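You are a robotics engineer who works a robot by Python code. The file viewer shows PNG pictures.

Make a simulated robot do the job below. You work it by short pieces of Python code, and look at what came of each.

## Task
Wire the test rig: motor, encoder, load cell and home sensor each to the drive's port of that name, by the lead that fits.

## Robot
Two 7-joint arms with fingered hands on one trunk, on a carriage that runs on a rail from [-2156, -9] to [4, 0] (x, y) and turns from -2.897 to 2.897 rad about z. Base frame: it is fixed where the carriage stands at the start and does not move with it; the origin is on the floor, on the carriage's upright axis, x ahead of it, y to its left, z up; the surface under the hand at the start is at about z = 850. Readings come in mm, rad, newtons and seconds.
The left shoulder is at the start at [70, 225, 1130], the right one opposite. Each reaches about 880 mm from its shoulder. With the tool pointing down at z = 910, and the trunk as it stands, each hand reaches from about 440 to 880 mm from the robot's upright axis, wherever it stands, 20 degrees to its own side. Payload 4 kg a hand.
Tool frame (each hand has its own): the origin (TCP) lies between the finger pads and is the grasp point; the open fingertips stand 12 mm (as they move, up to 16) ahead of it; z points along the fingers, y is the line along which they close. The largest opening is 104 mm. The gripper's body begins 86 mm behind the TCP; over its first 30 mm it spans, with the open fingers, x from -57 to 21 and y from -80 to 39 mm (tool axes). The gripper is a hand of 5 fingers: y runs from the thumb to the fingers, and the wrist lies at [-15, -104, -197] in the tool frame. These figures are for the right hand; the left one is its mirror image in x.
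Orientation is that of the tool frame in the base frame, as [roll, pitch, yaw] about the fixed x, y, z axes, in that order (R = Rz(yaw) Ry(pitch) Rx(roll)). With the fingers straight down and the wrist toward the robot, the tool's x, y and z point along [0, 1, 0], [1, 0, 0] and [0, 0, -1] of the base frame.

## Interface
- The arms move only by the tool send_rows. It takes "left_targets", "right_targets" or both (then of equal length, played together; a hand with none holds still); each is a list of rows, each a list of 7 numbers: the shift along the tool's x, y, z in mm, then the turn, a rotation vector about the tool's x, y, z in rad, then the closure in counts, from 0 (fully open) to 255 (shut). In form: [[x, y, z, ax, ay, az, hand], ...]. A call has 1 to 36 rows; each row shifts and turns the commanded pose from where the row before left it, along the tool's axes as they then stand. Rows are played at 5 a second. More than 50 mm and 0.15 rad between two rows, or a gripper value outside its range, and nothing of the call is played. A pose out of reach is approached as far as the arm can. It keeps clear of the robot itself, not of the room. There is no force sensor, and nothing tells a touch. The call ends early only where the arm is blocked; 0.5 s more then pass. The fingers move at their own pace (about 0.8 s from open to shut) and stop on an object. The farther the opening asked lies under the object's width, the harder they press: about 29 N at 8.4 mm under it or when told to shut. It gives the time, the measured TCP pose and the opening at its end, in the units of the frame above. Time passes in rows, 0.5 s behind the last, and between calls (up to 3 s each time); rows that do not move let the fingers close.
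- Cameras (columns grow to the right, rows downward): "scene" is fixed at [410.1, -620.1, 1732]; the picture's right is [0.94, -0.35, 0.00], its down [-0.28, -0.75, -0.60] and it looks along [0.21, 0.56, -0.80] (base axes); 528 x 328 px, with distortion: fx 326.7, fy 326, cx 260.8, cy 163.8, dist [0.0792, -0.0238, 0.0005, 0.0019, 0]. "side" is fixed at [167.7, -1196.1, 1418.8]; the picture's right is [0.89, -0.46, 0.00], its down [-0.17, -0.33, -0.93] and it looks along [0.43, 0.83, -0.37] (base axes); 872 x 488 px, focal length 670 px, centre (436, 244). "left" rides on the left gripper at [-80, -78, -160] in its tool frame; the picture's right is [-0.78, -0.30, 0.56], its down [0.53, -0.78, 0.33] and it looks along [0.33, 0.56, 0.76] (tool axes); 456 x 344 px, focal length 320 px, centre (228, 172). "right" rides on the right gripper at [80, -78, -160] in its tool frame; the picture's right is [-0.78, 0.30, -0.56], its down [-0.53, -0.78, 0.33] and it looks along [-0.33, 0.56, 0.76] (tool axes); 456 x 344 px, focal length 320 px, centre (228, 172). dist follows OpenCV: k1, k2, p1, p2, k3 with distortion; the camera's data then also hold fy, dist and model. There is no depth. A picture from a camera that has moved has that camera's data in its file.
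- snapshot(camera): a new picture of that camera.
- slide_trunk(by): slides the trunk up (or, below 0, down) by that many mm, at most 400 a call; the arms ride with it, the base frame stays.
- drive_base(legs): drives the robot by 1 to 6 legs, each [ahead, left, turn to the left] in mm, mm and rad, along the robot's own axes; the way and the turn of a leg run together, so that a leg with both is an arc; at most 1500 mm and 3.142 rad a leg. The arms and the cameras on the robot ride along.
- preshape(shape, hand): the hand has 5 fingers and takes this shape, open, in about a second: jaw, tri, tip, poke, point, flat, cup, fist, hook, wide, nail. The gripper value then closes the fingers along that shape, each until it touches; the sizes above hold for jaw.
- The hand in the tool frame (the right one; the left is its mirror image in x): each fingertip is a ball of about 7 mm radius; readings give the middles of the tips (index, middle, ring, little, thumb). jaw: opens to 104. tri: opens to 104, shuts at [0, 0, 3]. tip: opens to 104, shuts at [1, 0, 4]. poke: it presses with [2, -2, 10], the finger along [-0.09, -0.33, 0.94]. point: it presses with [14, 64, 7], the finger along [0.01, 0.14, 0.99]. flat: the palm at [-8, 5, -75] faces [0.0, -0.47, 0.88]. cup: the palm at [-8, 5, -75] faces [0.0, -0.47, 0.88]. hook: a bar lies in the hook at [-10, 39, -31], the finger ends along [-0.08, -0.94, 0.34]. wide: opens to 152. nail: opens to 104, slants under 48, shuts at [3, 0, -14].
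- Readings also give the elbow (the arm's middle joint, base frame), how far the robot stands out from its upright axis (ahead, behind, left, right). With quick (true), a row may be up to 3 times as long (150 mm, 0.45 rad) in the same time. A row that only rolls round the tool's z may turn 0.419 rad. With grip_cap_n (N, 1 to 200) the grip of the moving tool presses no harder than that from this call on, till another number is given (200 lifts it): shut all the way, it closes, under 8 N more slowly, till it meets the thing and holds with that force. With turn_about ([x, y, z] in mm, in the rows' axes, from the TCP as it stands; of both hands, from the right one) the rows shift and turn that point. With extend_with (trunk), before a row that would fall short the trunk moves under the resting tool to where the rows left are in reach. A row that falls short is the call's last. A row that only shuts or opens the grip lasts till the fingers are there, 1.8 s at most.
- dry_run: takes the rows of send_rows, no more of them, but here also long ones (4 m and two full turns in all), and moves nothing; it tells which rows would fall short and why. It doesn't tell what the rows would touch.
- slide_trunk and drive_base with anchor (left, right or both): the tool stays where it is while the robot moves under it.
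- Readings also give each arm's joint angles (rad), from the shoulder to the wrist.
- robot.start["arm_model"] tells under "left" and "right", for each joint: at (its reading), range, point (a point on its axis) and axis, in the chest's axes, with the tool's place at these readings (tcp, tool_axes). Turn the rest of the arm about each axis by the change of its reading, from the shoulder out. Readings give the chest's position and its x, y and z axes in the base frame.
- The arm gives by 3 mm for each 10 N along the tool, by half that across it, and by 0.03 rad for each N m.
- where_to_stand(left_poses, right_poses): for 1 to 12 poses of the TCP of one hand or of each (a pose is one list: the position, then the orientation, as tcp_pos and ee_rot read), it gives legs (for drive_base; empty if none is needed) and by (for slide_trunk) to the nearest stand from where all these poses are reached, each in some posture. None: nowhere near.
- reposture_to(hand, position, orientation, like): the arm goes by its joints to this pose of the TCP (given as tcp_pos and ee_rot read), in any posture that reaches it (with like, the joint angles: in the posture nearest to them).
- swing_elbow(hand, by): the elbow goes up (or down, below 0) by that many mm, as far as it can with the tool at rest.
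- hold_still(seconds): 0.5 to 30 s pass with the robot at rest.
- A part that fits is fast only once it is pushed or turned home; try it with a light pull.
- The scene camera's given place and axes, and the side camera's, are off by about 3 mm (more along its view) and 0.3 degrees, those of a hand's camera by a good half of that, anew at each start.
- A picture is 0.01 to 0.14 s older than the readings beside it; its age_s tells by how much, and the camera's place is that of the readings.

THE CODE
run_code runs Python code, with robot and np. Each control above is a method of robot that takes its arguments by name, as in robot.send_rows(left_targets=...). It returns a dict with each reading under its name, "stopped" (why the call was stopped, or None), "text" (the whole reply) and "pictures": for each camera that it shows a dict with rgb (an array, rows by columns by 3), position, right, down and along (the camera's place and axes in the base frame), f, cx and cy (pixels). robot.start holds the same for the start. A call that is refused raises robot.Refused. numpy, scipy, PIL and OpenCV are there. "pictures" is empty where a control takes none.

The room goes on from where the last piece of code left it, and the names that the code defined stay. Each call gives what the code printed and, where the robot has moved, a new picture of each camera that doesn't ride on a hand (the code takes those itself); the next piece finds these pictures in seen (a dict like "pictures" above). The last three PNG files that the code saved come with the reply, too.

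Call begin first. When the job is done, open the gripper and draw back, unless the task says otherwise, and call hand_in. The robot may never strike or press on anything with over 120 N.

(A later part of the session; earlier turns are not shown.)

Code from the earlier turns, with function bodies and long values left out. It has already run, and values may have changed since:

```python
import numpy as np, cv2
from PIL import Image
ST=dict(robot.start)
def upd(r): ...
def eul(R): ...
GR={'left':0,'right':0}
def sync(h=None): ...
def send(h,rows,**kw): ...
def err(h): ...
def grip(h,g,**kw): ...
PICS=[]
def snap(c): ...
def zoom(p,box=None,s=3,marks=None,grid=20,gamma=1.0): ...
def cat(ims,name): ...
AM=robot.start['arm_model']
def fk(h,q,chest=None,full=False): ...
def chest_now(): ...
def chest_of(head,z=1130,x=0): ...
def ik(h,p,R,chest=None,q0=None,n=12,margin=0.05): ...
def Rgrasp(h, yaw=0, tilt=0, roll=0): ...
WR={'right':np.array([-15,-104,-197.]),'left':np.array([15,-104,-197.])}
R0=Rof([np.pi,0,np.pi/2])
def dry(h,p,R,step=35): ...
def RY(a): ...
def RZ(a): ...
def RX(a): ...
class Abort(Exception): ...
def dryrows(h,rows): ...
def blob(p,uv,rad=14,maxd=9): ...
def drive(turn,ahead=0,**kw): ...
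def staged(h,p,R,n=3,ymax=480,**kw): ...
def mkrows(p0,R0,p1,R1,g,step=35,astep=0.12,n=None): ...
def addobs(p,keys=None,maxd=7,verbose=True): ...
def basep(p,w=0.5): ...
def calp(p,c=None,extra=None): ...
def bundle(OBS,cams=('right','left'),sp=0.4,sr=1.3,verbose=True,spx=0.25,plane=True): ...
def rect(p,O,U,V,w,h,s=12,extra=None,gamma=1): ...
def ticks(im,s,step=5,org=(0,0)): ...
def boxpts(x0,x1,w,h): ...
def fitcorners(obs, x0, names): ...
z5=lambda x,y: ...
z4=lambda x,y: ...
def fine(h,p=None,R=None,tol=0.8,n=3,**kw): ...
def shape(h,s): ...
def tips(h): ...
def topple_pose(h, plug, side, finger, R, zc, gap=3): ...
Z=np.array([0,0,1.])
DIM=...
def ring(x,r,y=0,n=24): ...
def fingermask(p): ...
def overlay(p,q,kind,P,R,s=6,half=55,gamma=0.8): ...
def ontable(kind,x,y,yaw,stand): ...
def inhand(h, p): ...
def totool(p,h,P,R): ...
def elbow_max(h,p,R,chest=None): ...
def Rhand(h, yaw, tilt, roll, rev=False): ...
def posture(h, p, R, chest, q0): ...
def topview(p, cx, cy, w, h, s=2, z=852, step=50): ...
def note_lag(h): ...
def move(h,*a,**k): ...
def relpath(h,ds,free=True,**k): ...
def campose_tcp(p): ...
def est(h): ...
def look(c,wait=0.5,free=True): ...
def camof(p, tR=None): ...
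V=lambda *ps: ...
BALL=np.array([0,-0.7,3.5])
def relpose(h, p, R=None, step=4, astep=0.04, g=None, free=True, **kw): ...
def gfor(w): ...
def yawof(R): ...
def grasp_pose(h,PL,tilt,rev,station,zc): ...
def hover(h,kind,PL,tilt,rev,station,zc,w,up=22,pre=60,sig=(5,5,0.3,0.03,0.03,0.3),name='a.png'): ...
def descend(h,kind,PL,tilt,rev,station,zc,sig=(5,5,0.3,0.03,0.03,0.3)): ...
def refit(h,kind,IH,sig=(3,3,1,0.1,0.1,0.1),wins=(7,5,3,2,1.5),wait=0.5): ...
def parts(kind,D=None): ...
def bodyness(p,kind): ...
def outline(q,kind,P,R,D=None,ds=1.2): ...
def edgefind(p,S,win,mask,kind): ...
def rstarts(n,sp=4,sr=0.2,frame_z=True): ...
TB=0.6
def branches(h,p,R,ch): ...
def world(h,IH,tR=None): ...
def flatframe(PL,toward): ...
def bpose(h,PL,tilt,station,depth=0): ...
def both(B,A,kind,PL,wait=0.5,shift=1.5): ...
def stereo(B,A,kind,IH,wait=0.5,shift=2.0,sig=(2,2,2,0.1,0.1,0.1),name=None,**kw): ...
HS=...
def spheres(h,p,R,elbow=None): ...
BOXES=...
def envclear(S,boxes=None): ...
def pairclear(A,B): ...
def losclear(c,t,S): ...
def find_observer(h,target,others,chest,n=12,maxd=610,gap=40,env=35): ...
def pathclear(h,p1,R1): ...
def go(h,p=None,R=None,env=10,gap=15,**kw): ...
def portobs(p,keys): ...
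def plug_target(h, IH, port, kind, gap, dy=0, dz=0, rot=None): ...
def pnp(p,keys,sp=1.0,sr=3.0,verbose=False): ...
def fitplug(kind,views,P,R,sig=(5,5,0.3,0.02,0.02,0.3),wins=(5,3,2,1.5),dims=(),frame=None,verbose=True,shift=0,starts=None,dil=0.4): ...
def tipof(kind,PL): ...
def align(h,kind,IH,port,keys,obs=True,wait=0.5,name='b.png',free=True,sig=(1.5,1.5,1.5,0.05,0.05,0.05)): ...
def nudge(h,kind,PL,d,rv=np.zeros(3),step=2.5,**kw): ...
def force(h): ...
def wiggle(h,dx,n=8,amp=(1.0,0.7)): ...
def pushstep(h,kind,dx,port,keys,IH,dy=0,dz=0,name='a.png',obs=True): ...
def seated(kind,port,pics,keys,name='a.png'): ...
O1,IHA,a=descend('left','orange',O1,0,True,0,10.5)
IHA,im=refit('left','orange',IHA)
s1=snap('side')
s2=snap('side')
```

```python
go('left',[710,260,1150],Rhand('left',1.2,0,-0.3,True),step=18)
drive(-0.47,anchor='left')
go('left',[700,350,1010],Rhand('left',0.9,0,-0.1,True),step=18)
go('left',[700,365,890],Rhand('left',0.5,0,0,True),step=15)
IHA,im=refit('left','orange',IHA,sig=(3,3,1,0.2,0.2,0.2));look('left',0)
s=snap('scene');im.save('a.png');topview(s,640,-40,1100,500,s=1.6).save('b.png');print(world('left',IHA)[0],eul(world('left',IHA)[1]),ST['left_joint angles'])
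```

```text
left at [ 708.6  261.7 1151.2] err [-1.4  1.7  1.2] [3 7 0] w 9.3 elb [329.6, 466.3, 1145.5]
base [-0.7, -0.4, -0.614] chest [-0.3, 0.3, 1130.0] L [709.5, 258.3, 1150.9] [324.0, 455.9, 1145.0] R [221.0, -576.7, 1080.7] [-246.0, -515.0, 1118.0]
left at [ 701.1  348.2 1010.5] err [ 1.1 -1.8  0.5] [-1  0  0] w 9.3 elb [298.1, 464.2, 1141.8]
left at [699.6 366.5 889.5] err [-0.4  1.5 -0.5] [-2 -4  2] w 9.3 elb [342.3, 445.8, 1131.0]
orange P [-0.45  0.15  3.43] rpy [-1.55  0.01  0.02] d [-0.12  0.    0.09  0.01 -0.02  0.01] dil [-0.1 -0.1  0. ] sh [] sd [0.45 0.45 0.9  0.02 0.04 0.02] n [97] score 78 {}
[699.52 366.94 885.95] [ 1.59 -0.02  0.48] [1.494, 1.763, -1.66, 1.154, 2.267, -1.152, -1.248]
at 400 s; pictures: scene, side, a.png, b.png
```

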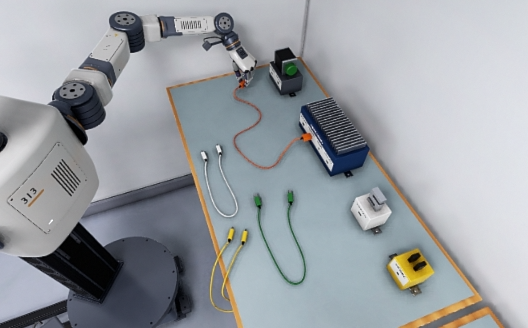

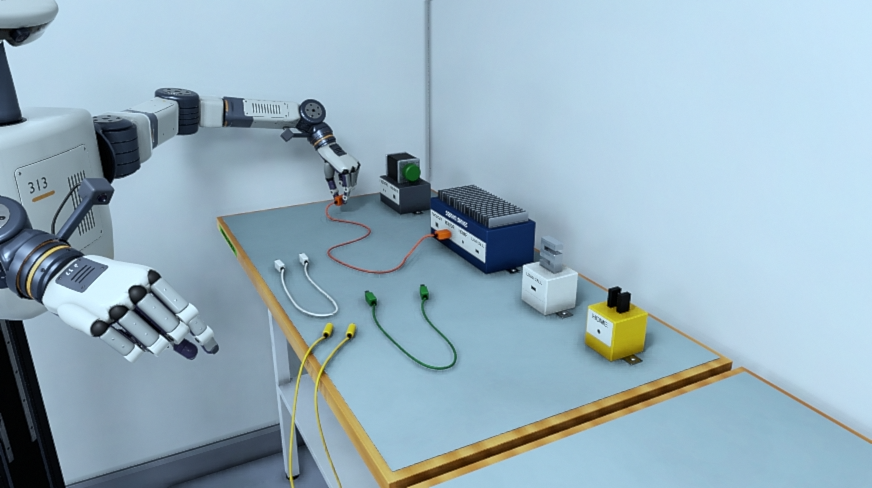

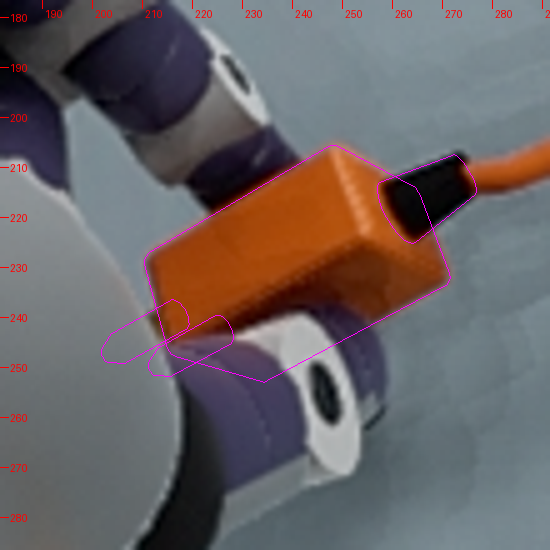

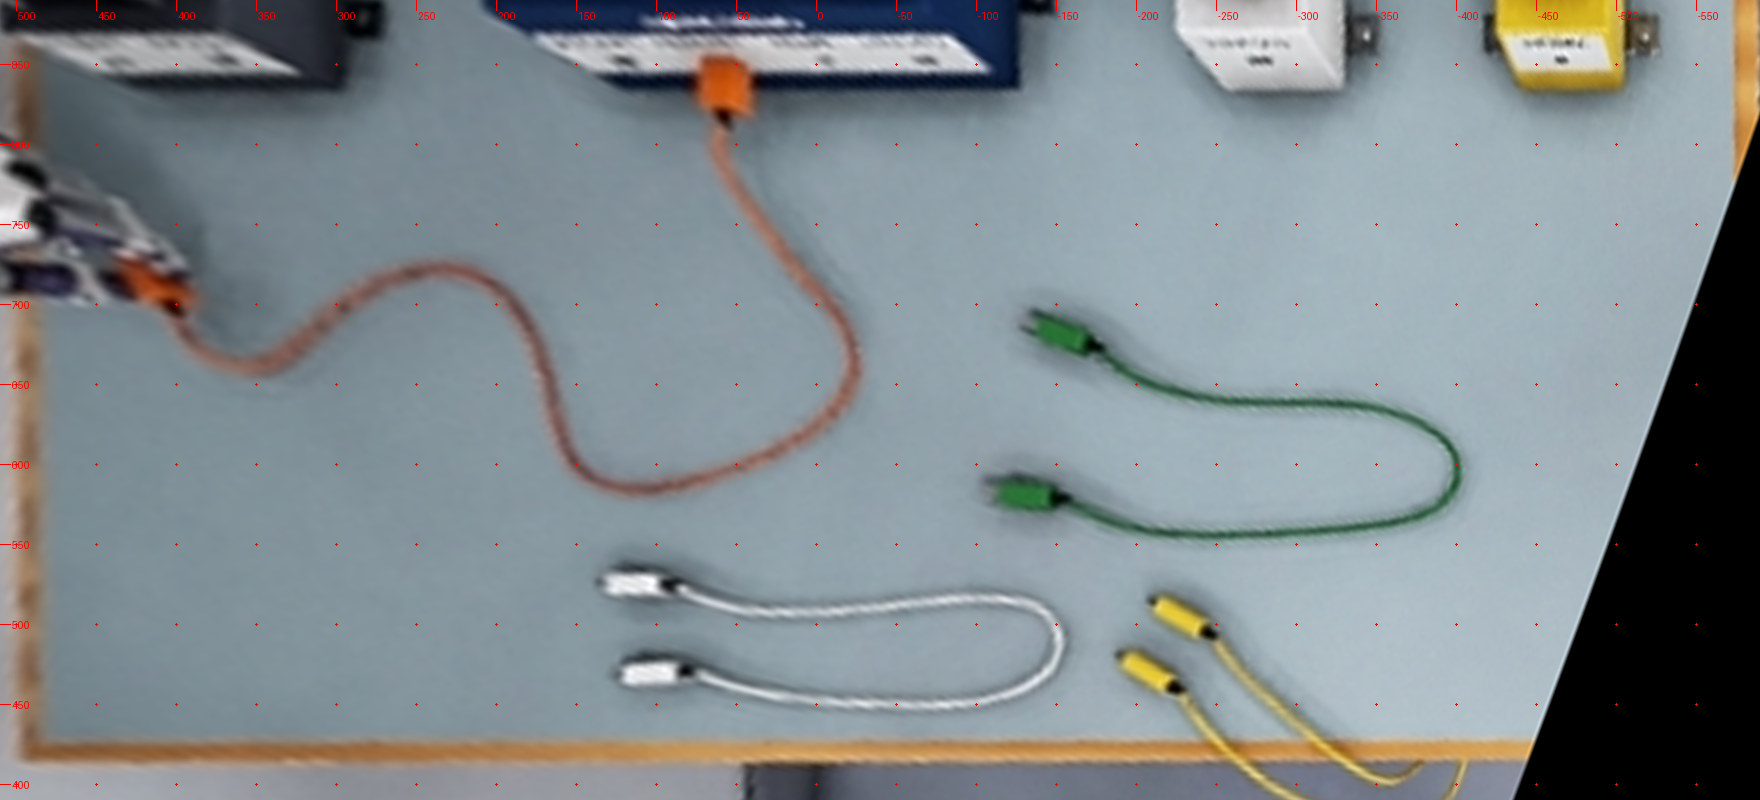

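```python
t,R=est('left');relpose('left',np.array([t[0],t[1],850+10.75+3.4+0.3]),step=4)
grip('left',gfor(44))
a=look('left');O1=fitplug('orange',V(a),*world('left',IHA),sig=(4,4,0.5,0.15,0.15,0.2),wins=(7,5,3,2,1.5))
def topple(h,kind,PL,finger,u,extra=0):
    D=DIM[kind];W,Hh=D['T'],D['W'];r=7 if finger==0 else 8
    t,R=est(h);tp=t+R@np.array(ST[h+'_fingertips'][finger])
    piv=np.array([PL[0][0],PL[0][1],850])+u*W/2
    def ball(th):
        hc=Hh-2-r*th*0.8;return piv+u*(-(W+r)*np.cos(th)+hc*np.sin(th))+Z*((W+r)*np.sin(th)+hc*np.cos(th))
    w=[ball(0)-u*3]+[ball(th) for th in (0,0.3,0.6,0.9,1.2,1.45)]
    d=w[0]-tp;relpath(h,[[0,0,d[2]],[d[0],d[1],0]],step=3)
    relpath(h,list(np.diff(w,axis=0))+([u*extra] if extra else []),step=2.5,free=False)
    b=look(h,0,free=False)
    relpath(h,[Z*28],step=5)
    return b,look(h)
u=np.cross(Z,O1[1][:,0]);u/=np.linalg.norm(u)
b,c=topple('left','orange',O1,0,u)
cat([zoom(x,(170,150,330,320),s=4,gamma=0.7) for x in (a,b,c)],'a.png')
```

```text
left at [699.6 364.9 865.4] dlag [-0.22 -2.39  0.95] [1 0 2] w 9.3
left width 45.7 tips [[0.1, 30.0, 3.7], [8.2, -4.2, -47.5], [25.0, -7.0, -56.3], [35.4, -8.2, -61.4], [0.0, -31.9, 3.2]]
orange P [700.83 367.22 861.54] rpy [1.56 0.18 0.47] d [ 1.68  1.27  0.1  -0.12  0.16 -0.  ] dil [ 0.5 -0.1  0.1] sh [] sd [0.35 0.12 0.49 0.02 0.02 0.01] n [133] score 111 {}
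left at [693.7 378.9 872.4] lag [-0.87  1.87 -0.88] [ 1 -7  4] w 45.8
left at [679.3 407.3 876.7] lag [-0.3   1.12  0.7 ] [-1 -7  4] w 46.2
left at [679.9 408.1 901.4] lag [ 0.3   1.92 -2.6 ] [ 1 -7  4] w 45.8
at 412 s; pictures: scene, side, a.png
```

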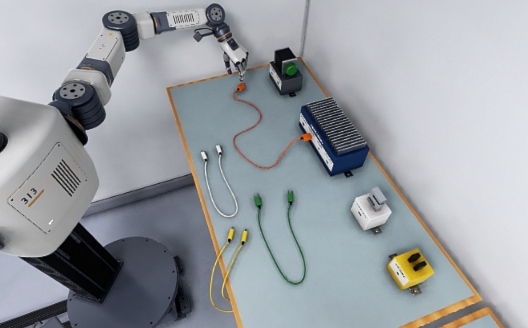

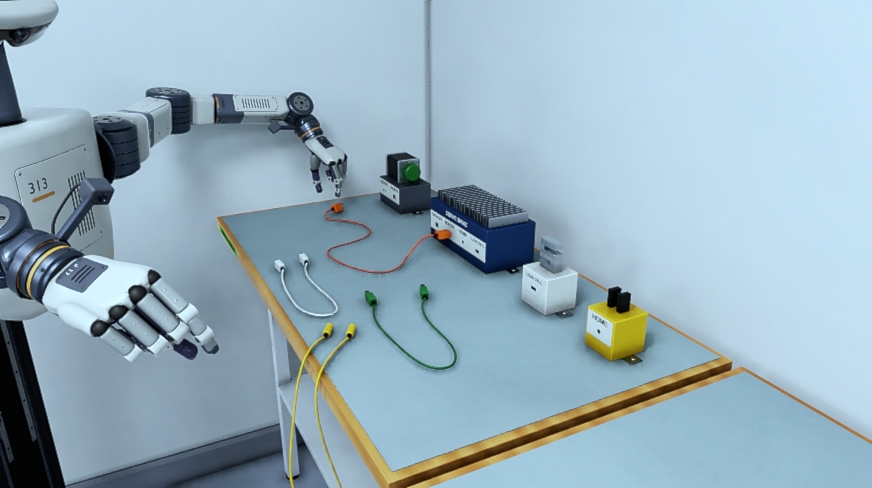

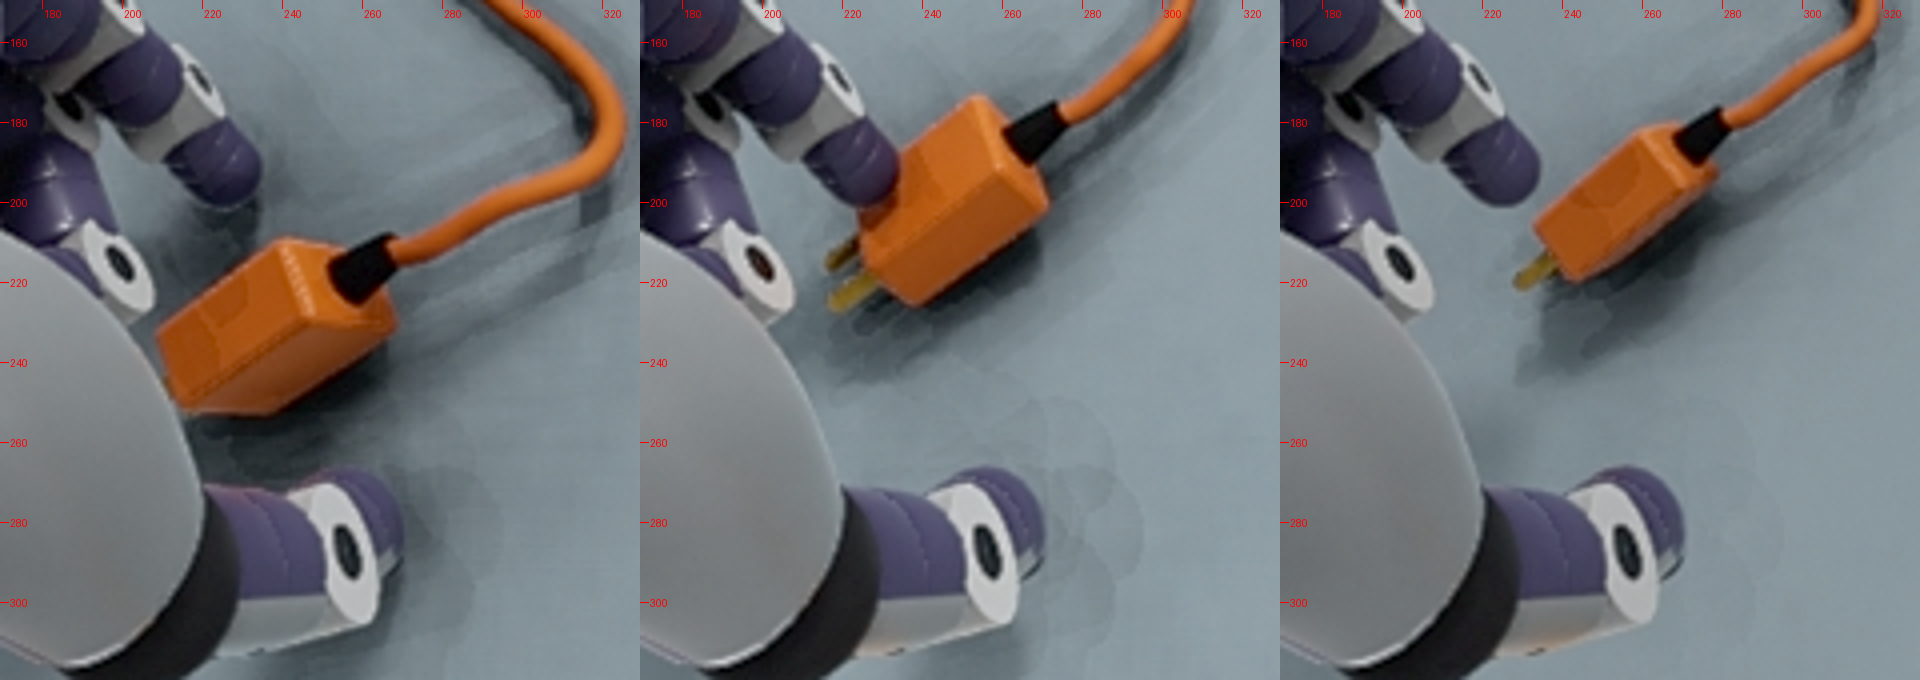

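```python
upd(robot.hold_still(seconds=3));c2=look('left')
move('left',[690,420,915],Rhand('left',0.9,0,-0.35,True))
d=look('left')
O1=fitplug('orange',V(d,c2),np.array([695,378,862.5]),RZ(0.7)@RX(np.pi/2-0.45),sig=(8,8,2,0.4,0.4,0.4),wins=(9,6,4,3,2,1.5),shift=1.5,starts=rstarts(10,5,0.25))
cat([overlay(x,camof(x),'orange',*O1,half=60) for x in (c2,d)],'a.png');zoom(d,s=3).save('b.png')
```

```text
left at [689.2 420.  917.6] err [-0.8  0.   2.6] [-1  5 -8] w 45.8 elb [257.9, 477.4, 1115.3]
orange P [692.4  378.6  863.08] rpy [1.18 0.1  0.6 ] d [-2.6   0.6   0.58 -0.02  0.12 -0.1 ] dil [ 0.1  0.2 -0.1 -0.   0.  -0. ] sh [ 1.1 -1.3] sd [1.23 0.51 1.45 0.02 0.02 0.02] n [121, 113] score 187 {}
at 418 s; pictures: scene, side, a.png, b.png
```

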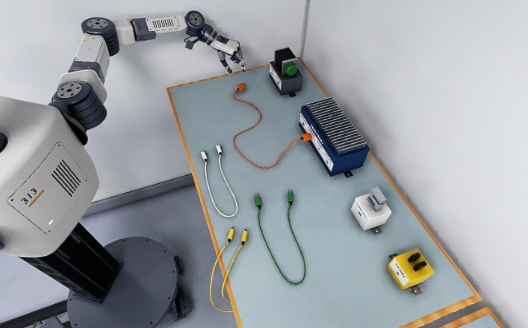

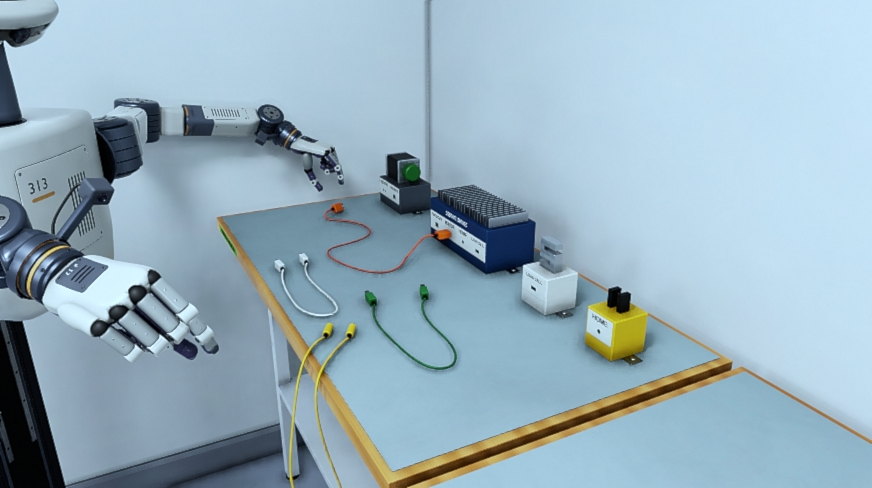

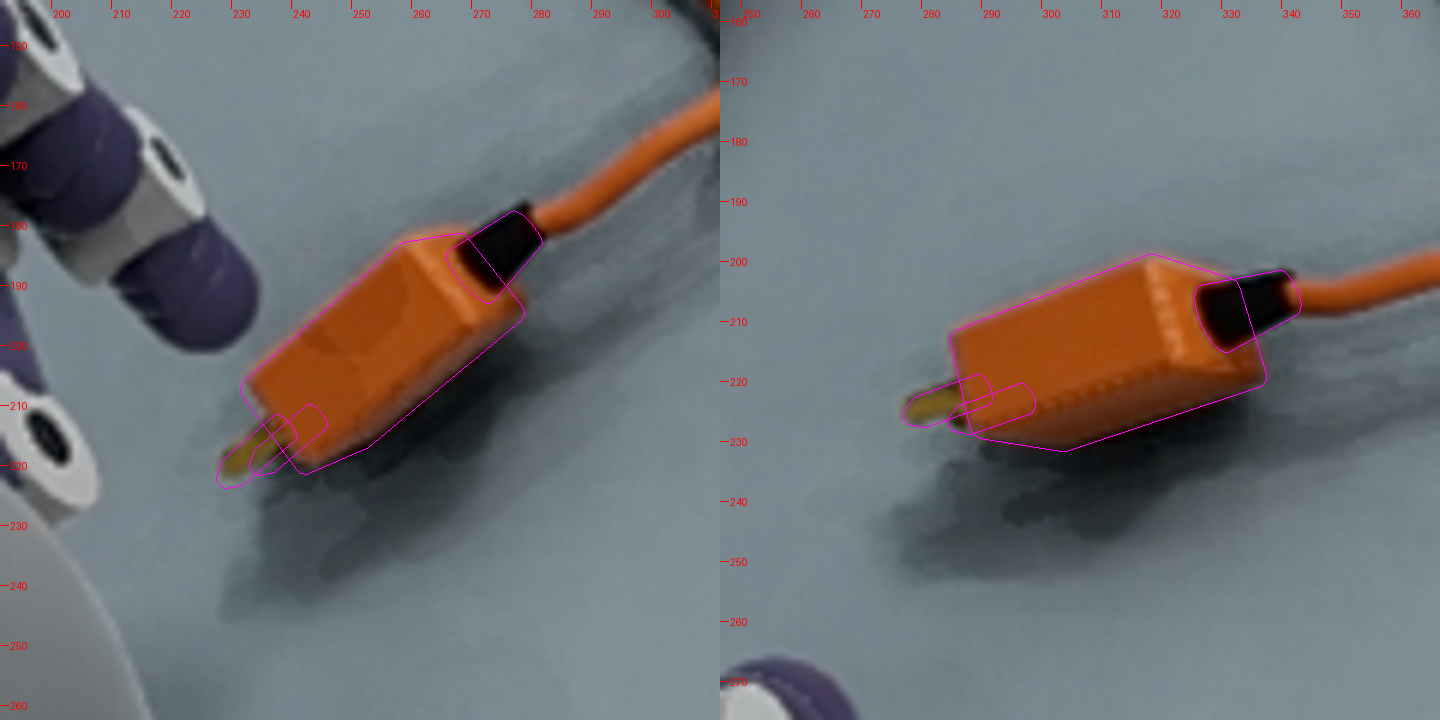

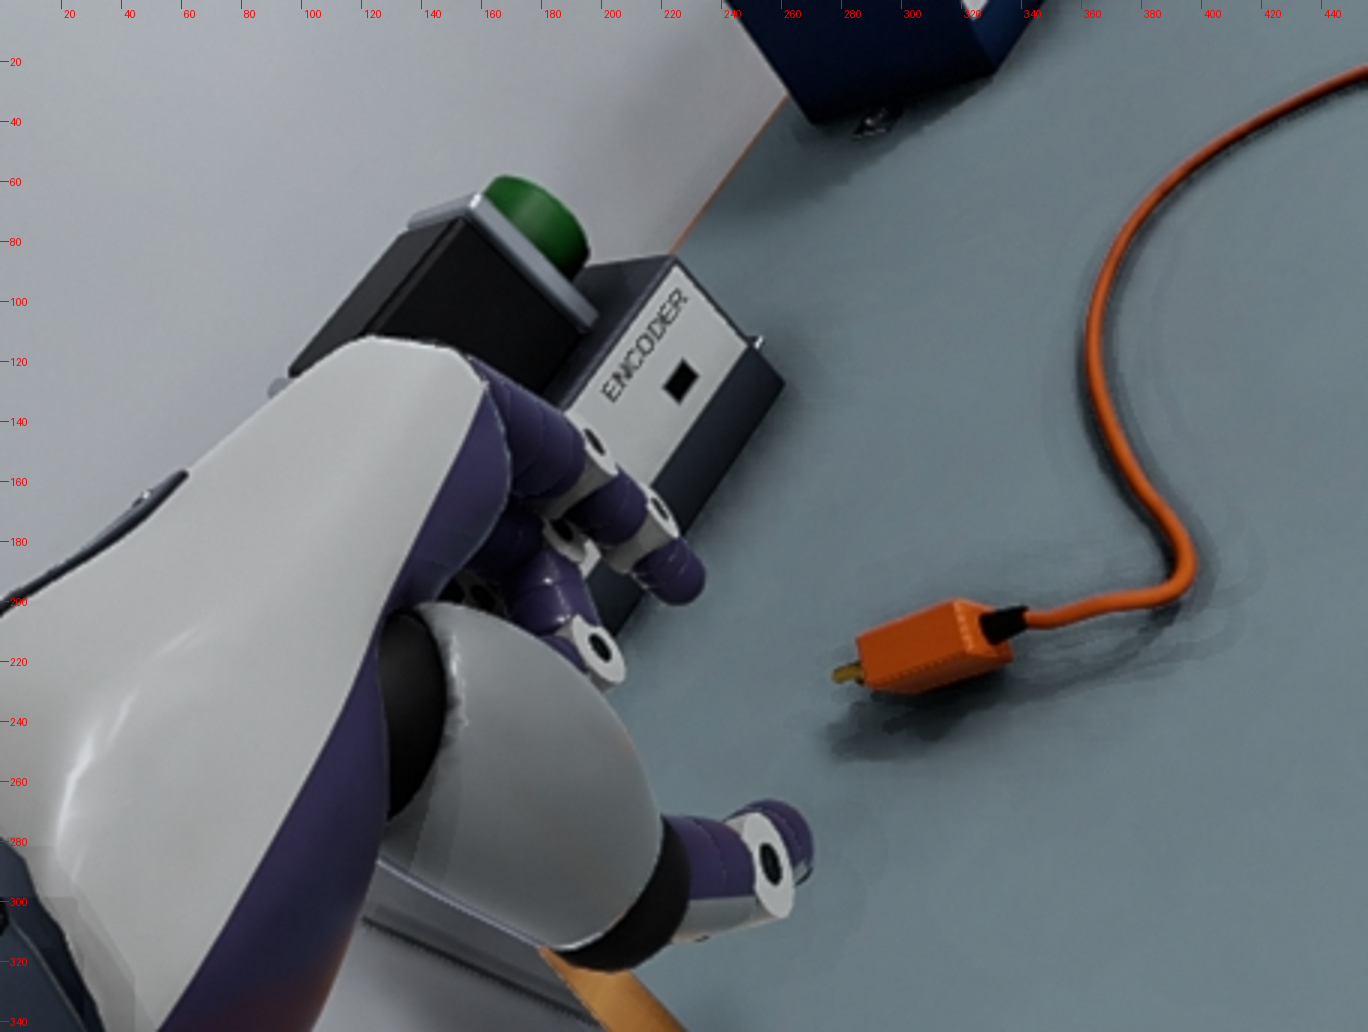

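```python
import inspect, time
print(BALL,WR,HS,BOXES)
sc=snap('scene');a=snap('left')
topview(sc,640,-40,1100,500,s=1.6).save('a.png')
zoom(a,s=2).save('b.png')
Image.fromarray(snap('side')['rgb']).save('c.png')
```

```text
[ 0.  -0.7  3.5] {'right': array([ -15., -104., -197.]), 'left': array([  15., -104., -197.])} [[   0.   15.    3.   10.]
 [   0.  -15.    3.   10.]
 [   0.   25.  -15.   12.]
 [   0.  -25.  -18.   12.]
 [   0.   35.  -35.   12.]
 [ -30.   10.  -50.   32.]
 [ -15.   20.  -85.   40.]
 [   0.  -40.  -65.   25.]
 [ -15.  -25. -110.   46.]
 [ -15.  -65. -150.   45.]
 [ -15. -104. -197.   62.]
 [  80.  -78. -160.   35.]
 [  40.  -80. -165.   25.]] [([410, -1500, 0], [1010, 500, 850]), ([829, -132, 850], [945, 120, 970]), ([829, 283, 850], [935, 425, 985]), ([829, -335, 850], [905, -258, 982]), ([829, -512, 850], [905, -440, 950]), ([1030, -2000, 0], [2000, 2000, 3000]), ([-3000, 595, 0], [2000, 900, 3000])]
at 418 s; pictures: a.png, b.png, c.png
```

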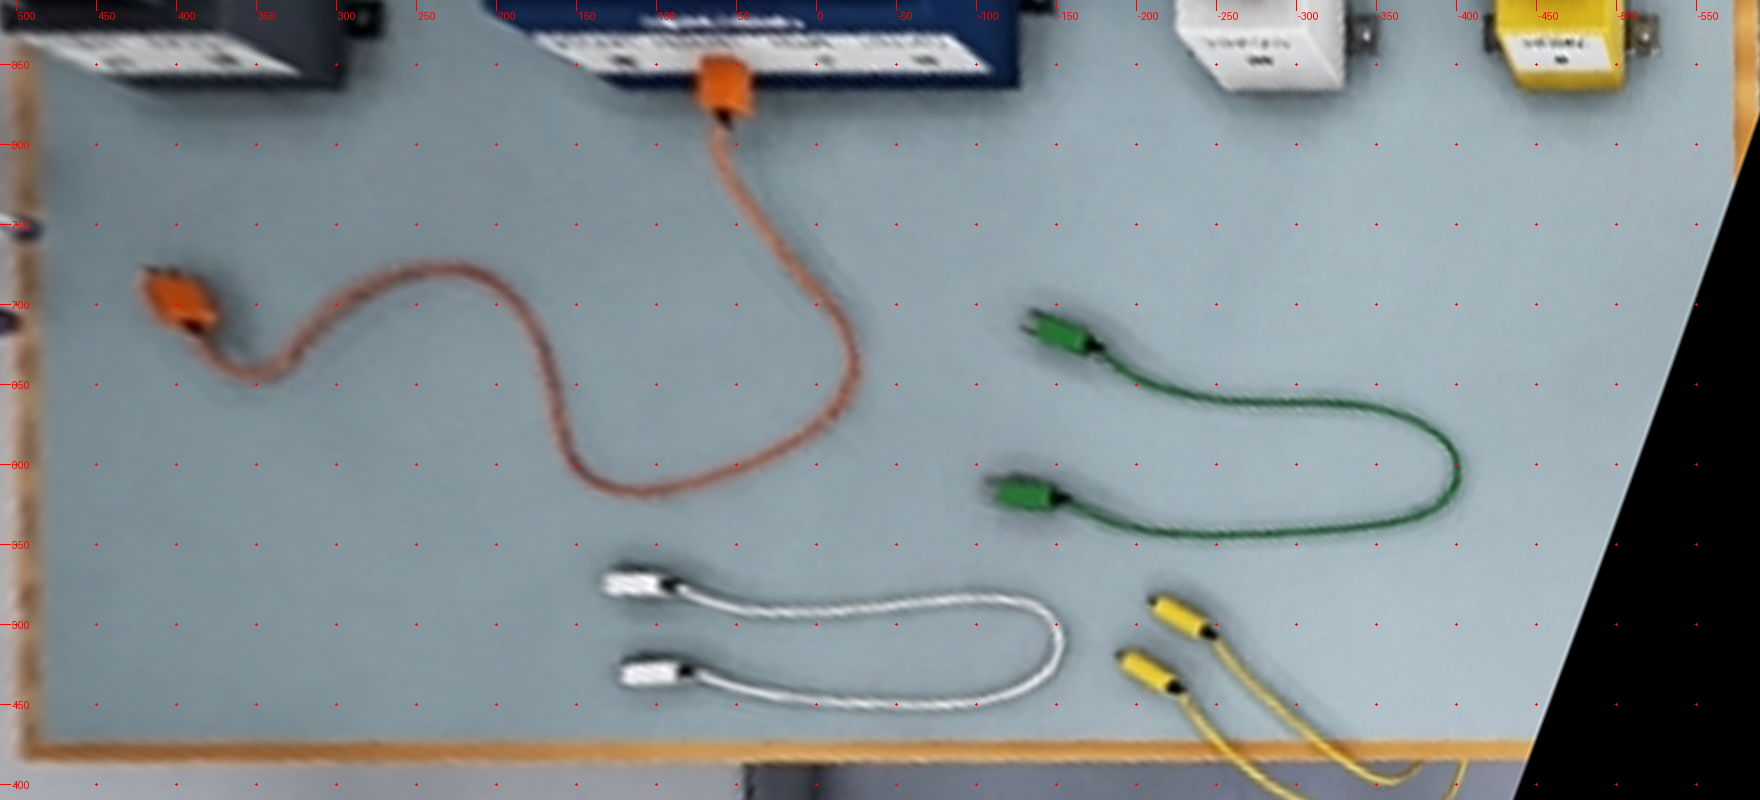

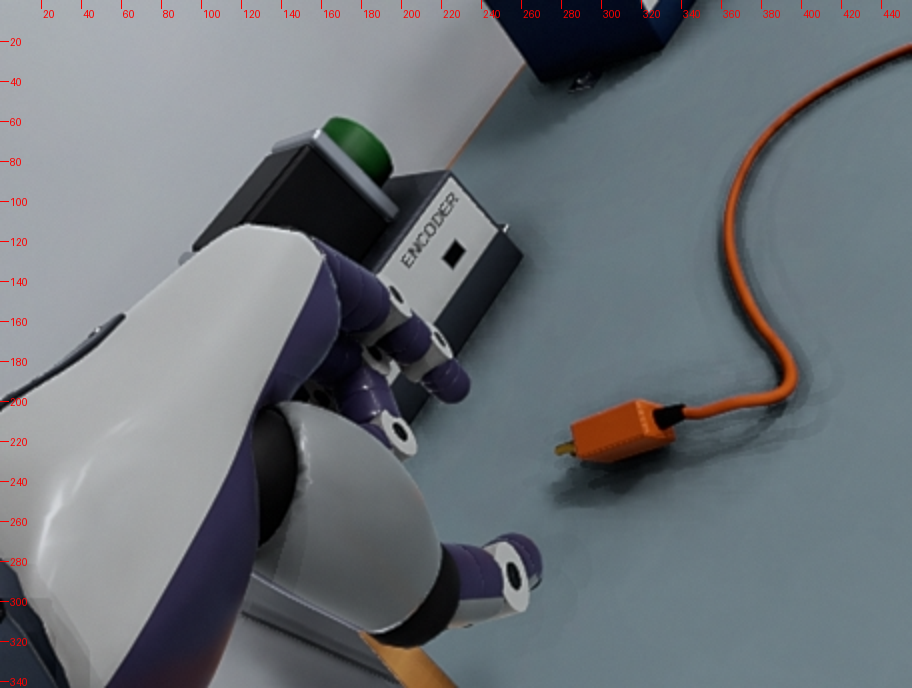

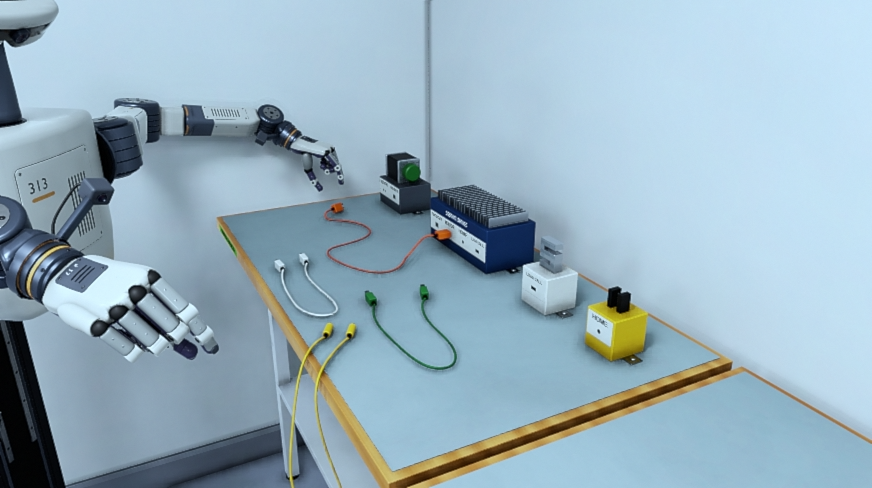

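```python
for h in GR:
    print(h,'q',np.round(ST[h+'_joint angles'],2));print(np.round(AM[h]['range'],2).tolist())
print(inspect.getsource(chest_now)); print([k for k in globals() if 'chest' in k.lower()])
def chest_at(th,z=1130):
    c,C=chest_now();h0=ST['robot x, y, heading'][2];E=RZ(th-h0);c2=E@c;c2[2]=z;return c2,E@C
print(chest_now(),ST['robot x, y, heading'])
ch=chest_at(-0.614)
tests=[('pick',np.array([692,378,862.]),Rhand('left',0.6,0.5,-0.3)),('place',np.array([640,270,862.]),Rhand('left',-0.5,0.5,-0.1)),('ins',np.array([800,387,892.]),Rhand('left',0,0.6,0))]
for n,p,R in tests:
    print(n,elbow_max('left',p,R,ch),envclear(spheres('left',p,R)));branches('left',p,R,ch)
```

```text
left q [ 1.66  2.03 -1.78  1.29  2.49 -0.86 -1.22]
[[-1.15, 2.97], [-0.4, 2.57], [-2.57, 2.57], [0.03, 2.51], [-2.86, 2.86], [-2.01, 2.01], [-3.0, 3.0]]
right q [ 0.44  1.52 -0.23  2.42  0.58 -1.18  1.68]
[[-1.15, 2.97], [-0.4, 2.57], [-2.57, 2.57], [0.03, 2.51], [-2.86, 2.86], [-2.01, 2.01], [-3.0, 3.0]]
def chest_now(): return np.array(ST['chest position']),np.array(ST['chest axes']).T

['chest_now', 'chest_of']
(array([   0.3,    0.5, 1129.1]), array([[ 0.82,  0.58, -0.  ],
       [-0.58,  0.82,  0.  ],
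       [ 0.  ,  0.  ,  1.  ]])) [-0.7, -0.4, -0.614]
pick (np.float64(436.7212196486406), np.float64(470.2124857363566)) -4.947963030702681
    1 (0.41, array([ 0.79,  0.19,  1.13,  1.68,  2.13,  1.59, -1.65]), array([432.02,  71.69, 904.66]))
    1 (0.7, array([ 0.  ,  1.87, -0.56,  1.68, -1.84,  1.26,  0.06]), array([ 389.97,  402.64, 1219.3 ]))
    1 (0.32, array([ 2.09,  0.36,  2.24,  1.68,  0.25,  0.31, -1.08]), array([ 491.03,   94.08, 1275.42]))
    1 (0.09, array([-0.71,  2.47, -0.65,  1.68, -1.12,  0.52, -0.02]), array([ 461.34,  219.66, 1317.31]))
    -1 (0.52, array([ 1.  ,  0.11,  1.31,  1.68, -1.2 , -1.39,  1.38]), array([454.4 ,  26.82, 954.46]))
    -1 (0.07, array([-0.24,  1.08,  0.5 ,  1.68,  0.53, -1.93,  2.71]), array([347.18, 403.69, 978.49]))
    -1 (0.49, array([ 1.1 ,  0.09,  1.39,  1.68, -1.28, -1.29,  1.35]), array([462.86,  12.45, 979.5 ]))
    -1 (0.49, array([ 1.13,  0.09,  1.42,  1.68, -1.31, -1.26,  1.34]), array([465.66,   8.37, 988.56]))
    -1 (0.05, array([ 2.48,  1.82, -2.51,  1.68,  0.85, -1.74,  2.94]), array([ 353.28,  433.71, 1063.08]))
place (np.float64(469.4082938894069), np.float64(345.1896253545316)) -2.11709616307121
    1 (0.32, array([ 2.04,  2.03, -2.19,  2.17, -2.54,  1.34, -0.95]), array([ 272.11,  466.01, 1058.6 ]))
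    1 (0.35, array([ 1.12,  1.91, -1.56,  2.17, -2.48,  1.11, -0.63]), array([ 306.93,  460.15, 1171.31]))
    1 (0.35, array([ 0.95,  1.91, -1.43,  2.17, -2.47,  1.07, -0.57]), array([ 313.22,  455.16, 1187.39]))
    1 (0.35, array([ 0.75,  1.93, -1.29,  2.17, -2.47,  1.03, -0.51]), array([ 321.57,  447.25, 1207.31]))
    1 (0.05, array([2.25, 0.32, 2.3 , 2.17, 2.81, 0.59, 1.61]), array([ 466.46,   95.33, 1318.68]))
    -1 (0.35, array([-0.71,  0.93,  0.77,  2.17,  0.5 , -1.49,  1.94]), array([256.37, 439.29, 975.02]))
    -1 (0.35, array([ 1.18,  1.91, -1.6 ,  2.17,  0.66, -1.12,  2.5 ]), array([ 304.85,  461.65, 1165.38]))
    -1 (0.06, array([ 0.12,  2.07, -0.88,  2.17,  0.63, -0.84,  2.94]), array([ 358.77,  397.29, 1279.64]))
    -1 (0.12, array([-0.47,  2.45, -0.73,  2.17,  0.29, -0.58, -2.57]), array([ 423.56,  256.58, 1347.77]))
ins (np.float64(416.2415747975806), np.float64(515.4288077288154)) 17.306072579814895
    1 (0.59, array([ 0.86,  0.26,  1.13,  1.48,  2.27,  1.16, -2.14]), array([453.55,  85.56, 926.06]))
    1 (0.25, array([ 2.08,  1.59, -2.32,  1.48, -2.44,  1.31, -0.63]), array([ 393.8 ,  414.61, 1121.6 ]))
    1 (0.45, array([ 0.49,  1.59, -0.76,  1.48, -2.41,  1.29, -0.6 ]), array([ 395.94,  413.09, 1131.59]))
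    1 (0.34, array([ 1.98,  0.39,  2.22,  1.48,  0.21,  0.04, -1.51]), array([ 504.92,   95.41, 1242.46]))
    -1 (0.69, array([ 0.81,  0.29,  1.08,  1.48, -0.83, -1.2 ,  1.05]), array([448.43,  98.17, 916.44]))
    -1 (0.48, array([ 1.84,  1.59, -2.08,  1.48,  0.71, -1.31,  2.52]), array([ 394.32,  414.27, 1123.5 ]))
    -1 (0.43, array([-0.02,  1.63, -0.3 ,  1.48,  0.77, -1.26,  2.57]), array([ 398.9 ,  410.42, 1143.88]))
at 418 s; pictures: none, as the robot has not moved
```

```python
sync()
print(O1[0],eul(O1[1]))
move('left',[670,390,990],step=25)
go('left',[660,360,990],Rgrasp('left',-1.57,0.1),g=gfor(38))
print(np.round(ST['left_joint angles'],2))
go('left',[670,360,980],Rgrasp('left',-0.4,0.35,-0.1))
print(np.round(ST['left_joint angles'],2))
go('left',[685,374,950],Rgrasp('left',0.55,0.45,-0.25))
print(np.round(ST['left_joint angles'],2))
a=look('left');O1=fitplug('orange',V(a),*O1,sig=(4,4,1,0.2,0.1,0.2),wins=(7,5,3,2,1.5))
overlay(a,camof(a),'orange',*O1,half=70).save('a.png');zoom(a,s=2).save('b.png')
```

```text
[692.4  378.6  863.08] [1.18 0.1  0.6 ]
left at [670.5 389.2 992.3] err [ 0.5 -0.8  2.3] [0 0 0] w 45.8 elb [234.2, 479.8, 1140.8]
left at [660.7 360.5 986.5] err [ 0.7  0.5 -3.5] [ 1 -5  0] w 40.6 elb [258.1, 438.0, 1283.8]
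[ 0.69  2.22 -1.09  1.77  1.94 -0.57  0.3 ]
left at [669.6 360.2 981.2] err [-0.4  0.2  1.2] [-3  4  7] w 40.6 elb [300.4, 375.8, 1348.2]
[ 0.24  2.33 -0.86  1.91  1.43 -0.75  2.17]
left at [683.4 373.2 949. ] err [-1.6 -0.8 -1. ] [ 1  2 -2] w 40.6 elb [375.5, 359.8, 1311.5]
[-0.07  2.18 -0.56  1.72  1.62 -1.18  3.  ]
orange P [689.35 377.36 863.21] rpy [1.15 0.11 0.59] d [-3.05 -1.23  0.13 -0.02 -0.01 -0.01] dil [ 0.3  0.2 -0. ] sh [] sd [0.16 0.16 0.98 0.04 0.03 0.01] n [126] score 107 {}
at 427 s; pictures: scene, side, a.png, b.png
```

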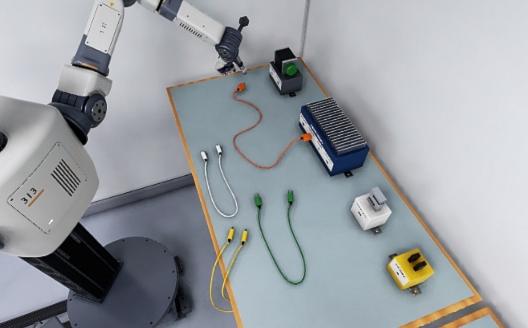

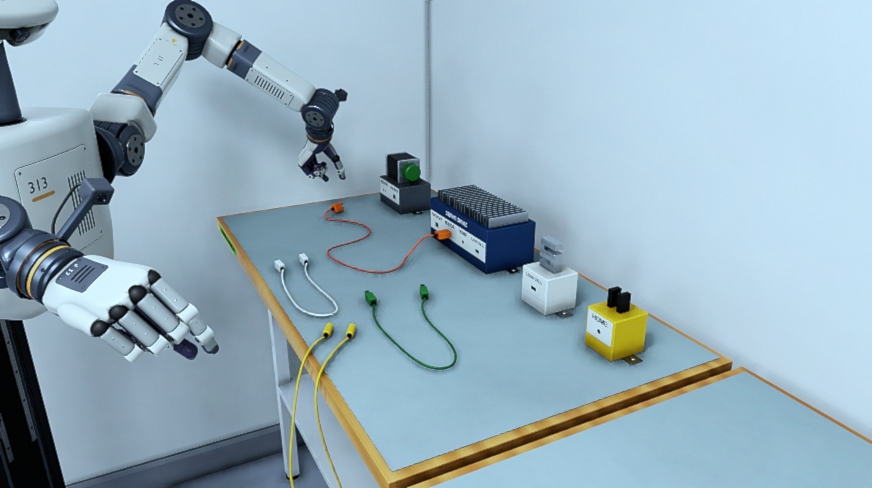

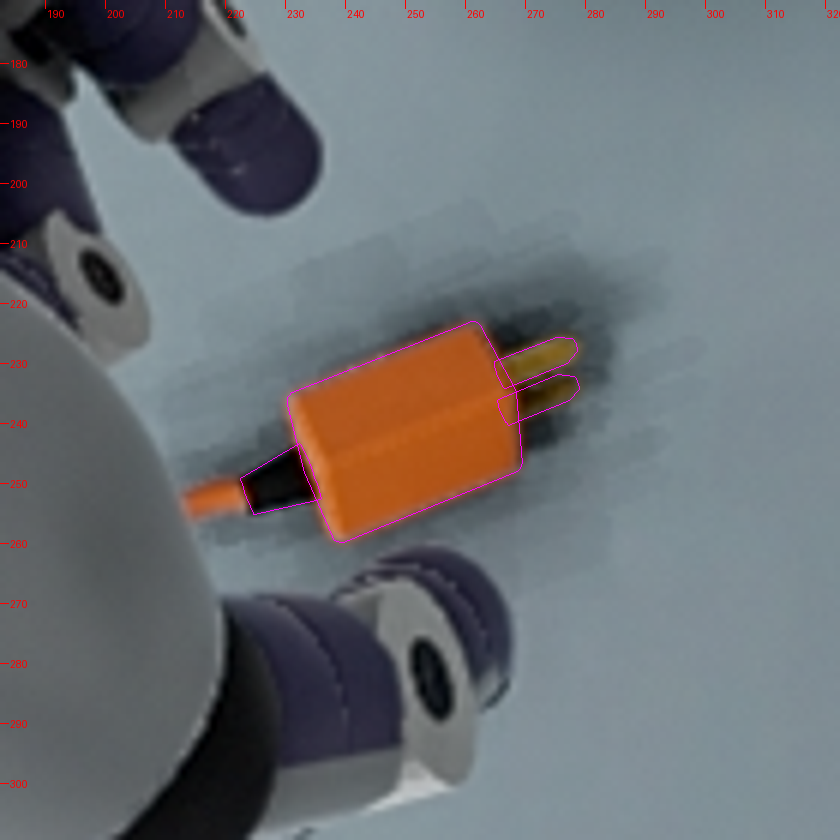

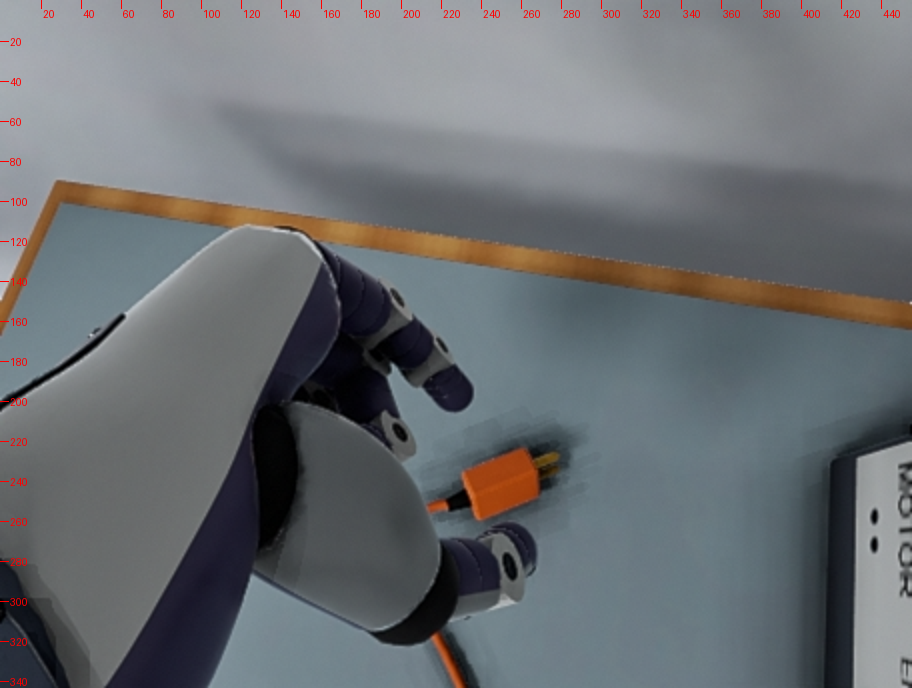

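```python
r=upd(robot.swing_elbow(hand='left',by=-150));print(np.round(ST['left_joint angles'],2),ST['left_elbow']);sync('left')
Rg=Rgrasp('left',0.5,0.4,-0.17)
G=O1[0].copy();p=G-Rg@BALL
move('left',p+Z*26,Rg,g=gfor(30),step=12)
print(np.round(ST['left_joint angles'],2),ST['left_elbow'])
a=look('left');O1=fitplug('orange',V(a),*O1,sig=(4,4,1,0.2,0.1,0.2),wins=(7,5,3,2,1.5))
overlay(a,camof(a),'orange',*O1,half=70).save('a.png');print(tips('left'))
```

```text
[ 0.89  1.76 -0.98  1.72  1.17 -1.72  2.91] [356.6, 437.7, 1171.7]
left at [688.4 376.3 891.8] err [ 0.84 -1.49 -0.47] [-5 -2 -1] w 30.2 elb [373.1, 428.0, 1158.5]
[ 0.82  1.7  -1.04  1.66  1.12 -1.64  2.87] [373.1, 428.0, 1158.5]
orange P [690.44 376.72 863.49] rpy [1.17 0.12 0.59] d [ 1.09 -0.64  0.28  0.01  0.01 -0.  ] dil [ 0.2  0.3 -0.1] sh [] sd [0.17 0.18 0.95 0.03 0.02 0.01] n [159] score 131 {}
[[680.06 396.37 883.75]
 [664.12 366.46 932.72]
 [649.19 355.42 934.29]
 [637.03 347.85 935.89]
 [701.22 355.7  893.81]]
at 431 s; pictures: scene, side, a.png
```

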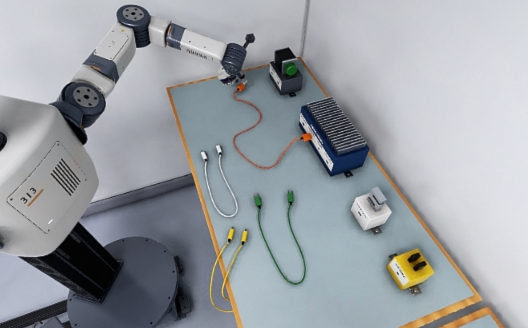

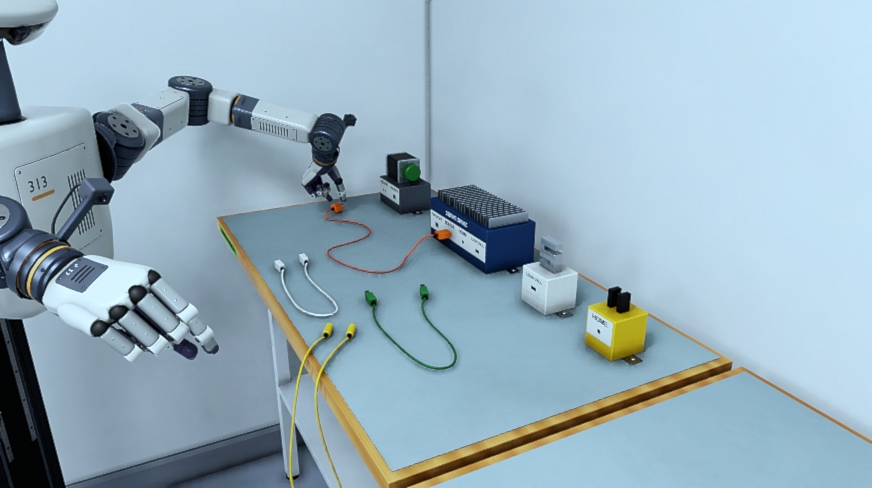

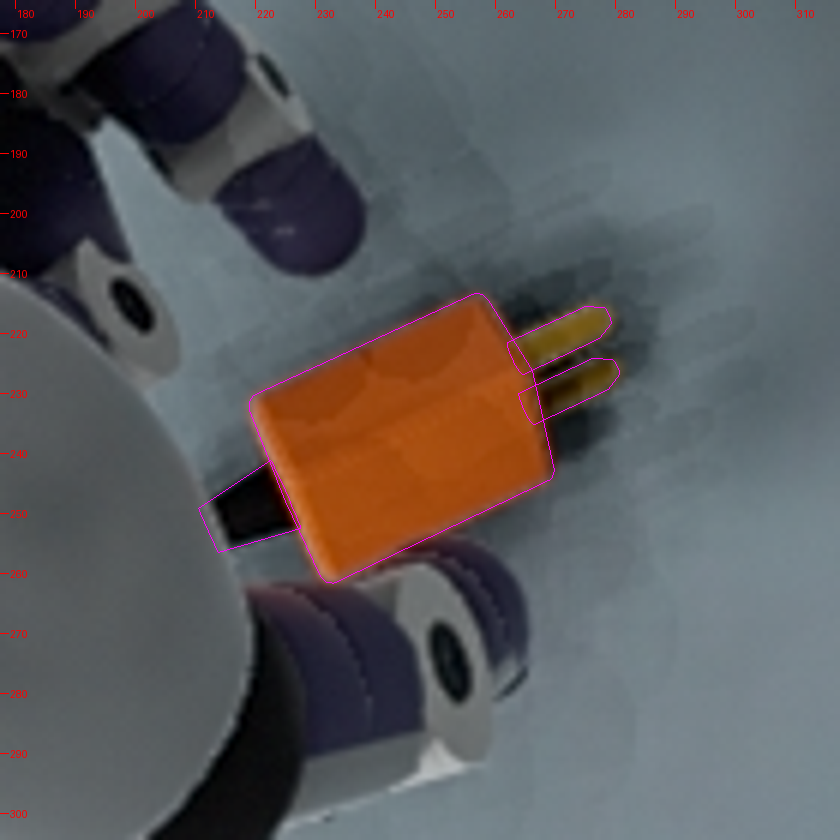

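```python
G=O1[0]+Z*1.0;p=G-Rg@BALL
relpose('left',p+Z*10,Rg);relpose('left',p,Rg,step=2.5)
print(tips('left')[[0,4]])
grip('left',255,grip_cap_n=10)
t,Rt=est('left');IHA=(Rt.T@(O1[0]-t),Rt.T@RZ(0.5)@RX(np.pi/2-0.17))
relpath('left',[Z*25],step=5)
IHA,im=refit('left','orange',IHA,sig=(3,3,3,0.2,0.2,0.2));im.save('a.png')
PL=world('left',IHA);print(PL[0],eul(PL[1]),ST['left_width'])
```

```text
left at [690.2 379.4 877.4] dlag [ 1.55  2.25 -0.15] [5 1 1] w 30.2
left at [688.5 377.8 868. ] dlag [-0.15  0.65  0.45] [5 1 1] w 30.2
[[679.98 397.95 859.91]
 [701.27 357.21 869.42]]
left width 9.0 tips [[-1.1, 9.4, 4.0], [7.8, -3.6, -51.5], [25.3, -6.3, -59.6], [34.8, -8.0, -65.5], [1.2, -14.9, 2.1]]
left at [689.2 378.7 894.2] lag [2.46 0.74 1.09] [ 1 -2  0] w 9.0
orange P [ 1.13 -1.77  5.5 ] rpy [-1.64 -0.47 -3.13] d [ 0.65 -1.1   0.98  0.06  0.07 -0.01] dil [ 0.  -0.1 -0.2] sh [] sd [0.79 0.79 1.73 0.02 0.02 0.01] n [125] score 89 {}
[690.98 375.78 887.84] [1.34 0.07 0.48] 9.0
at 437 s; pictures: scene, side, a.png
```

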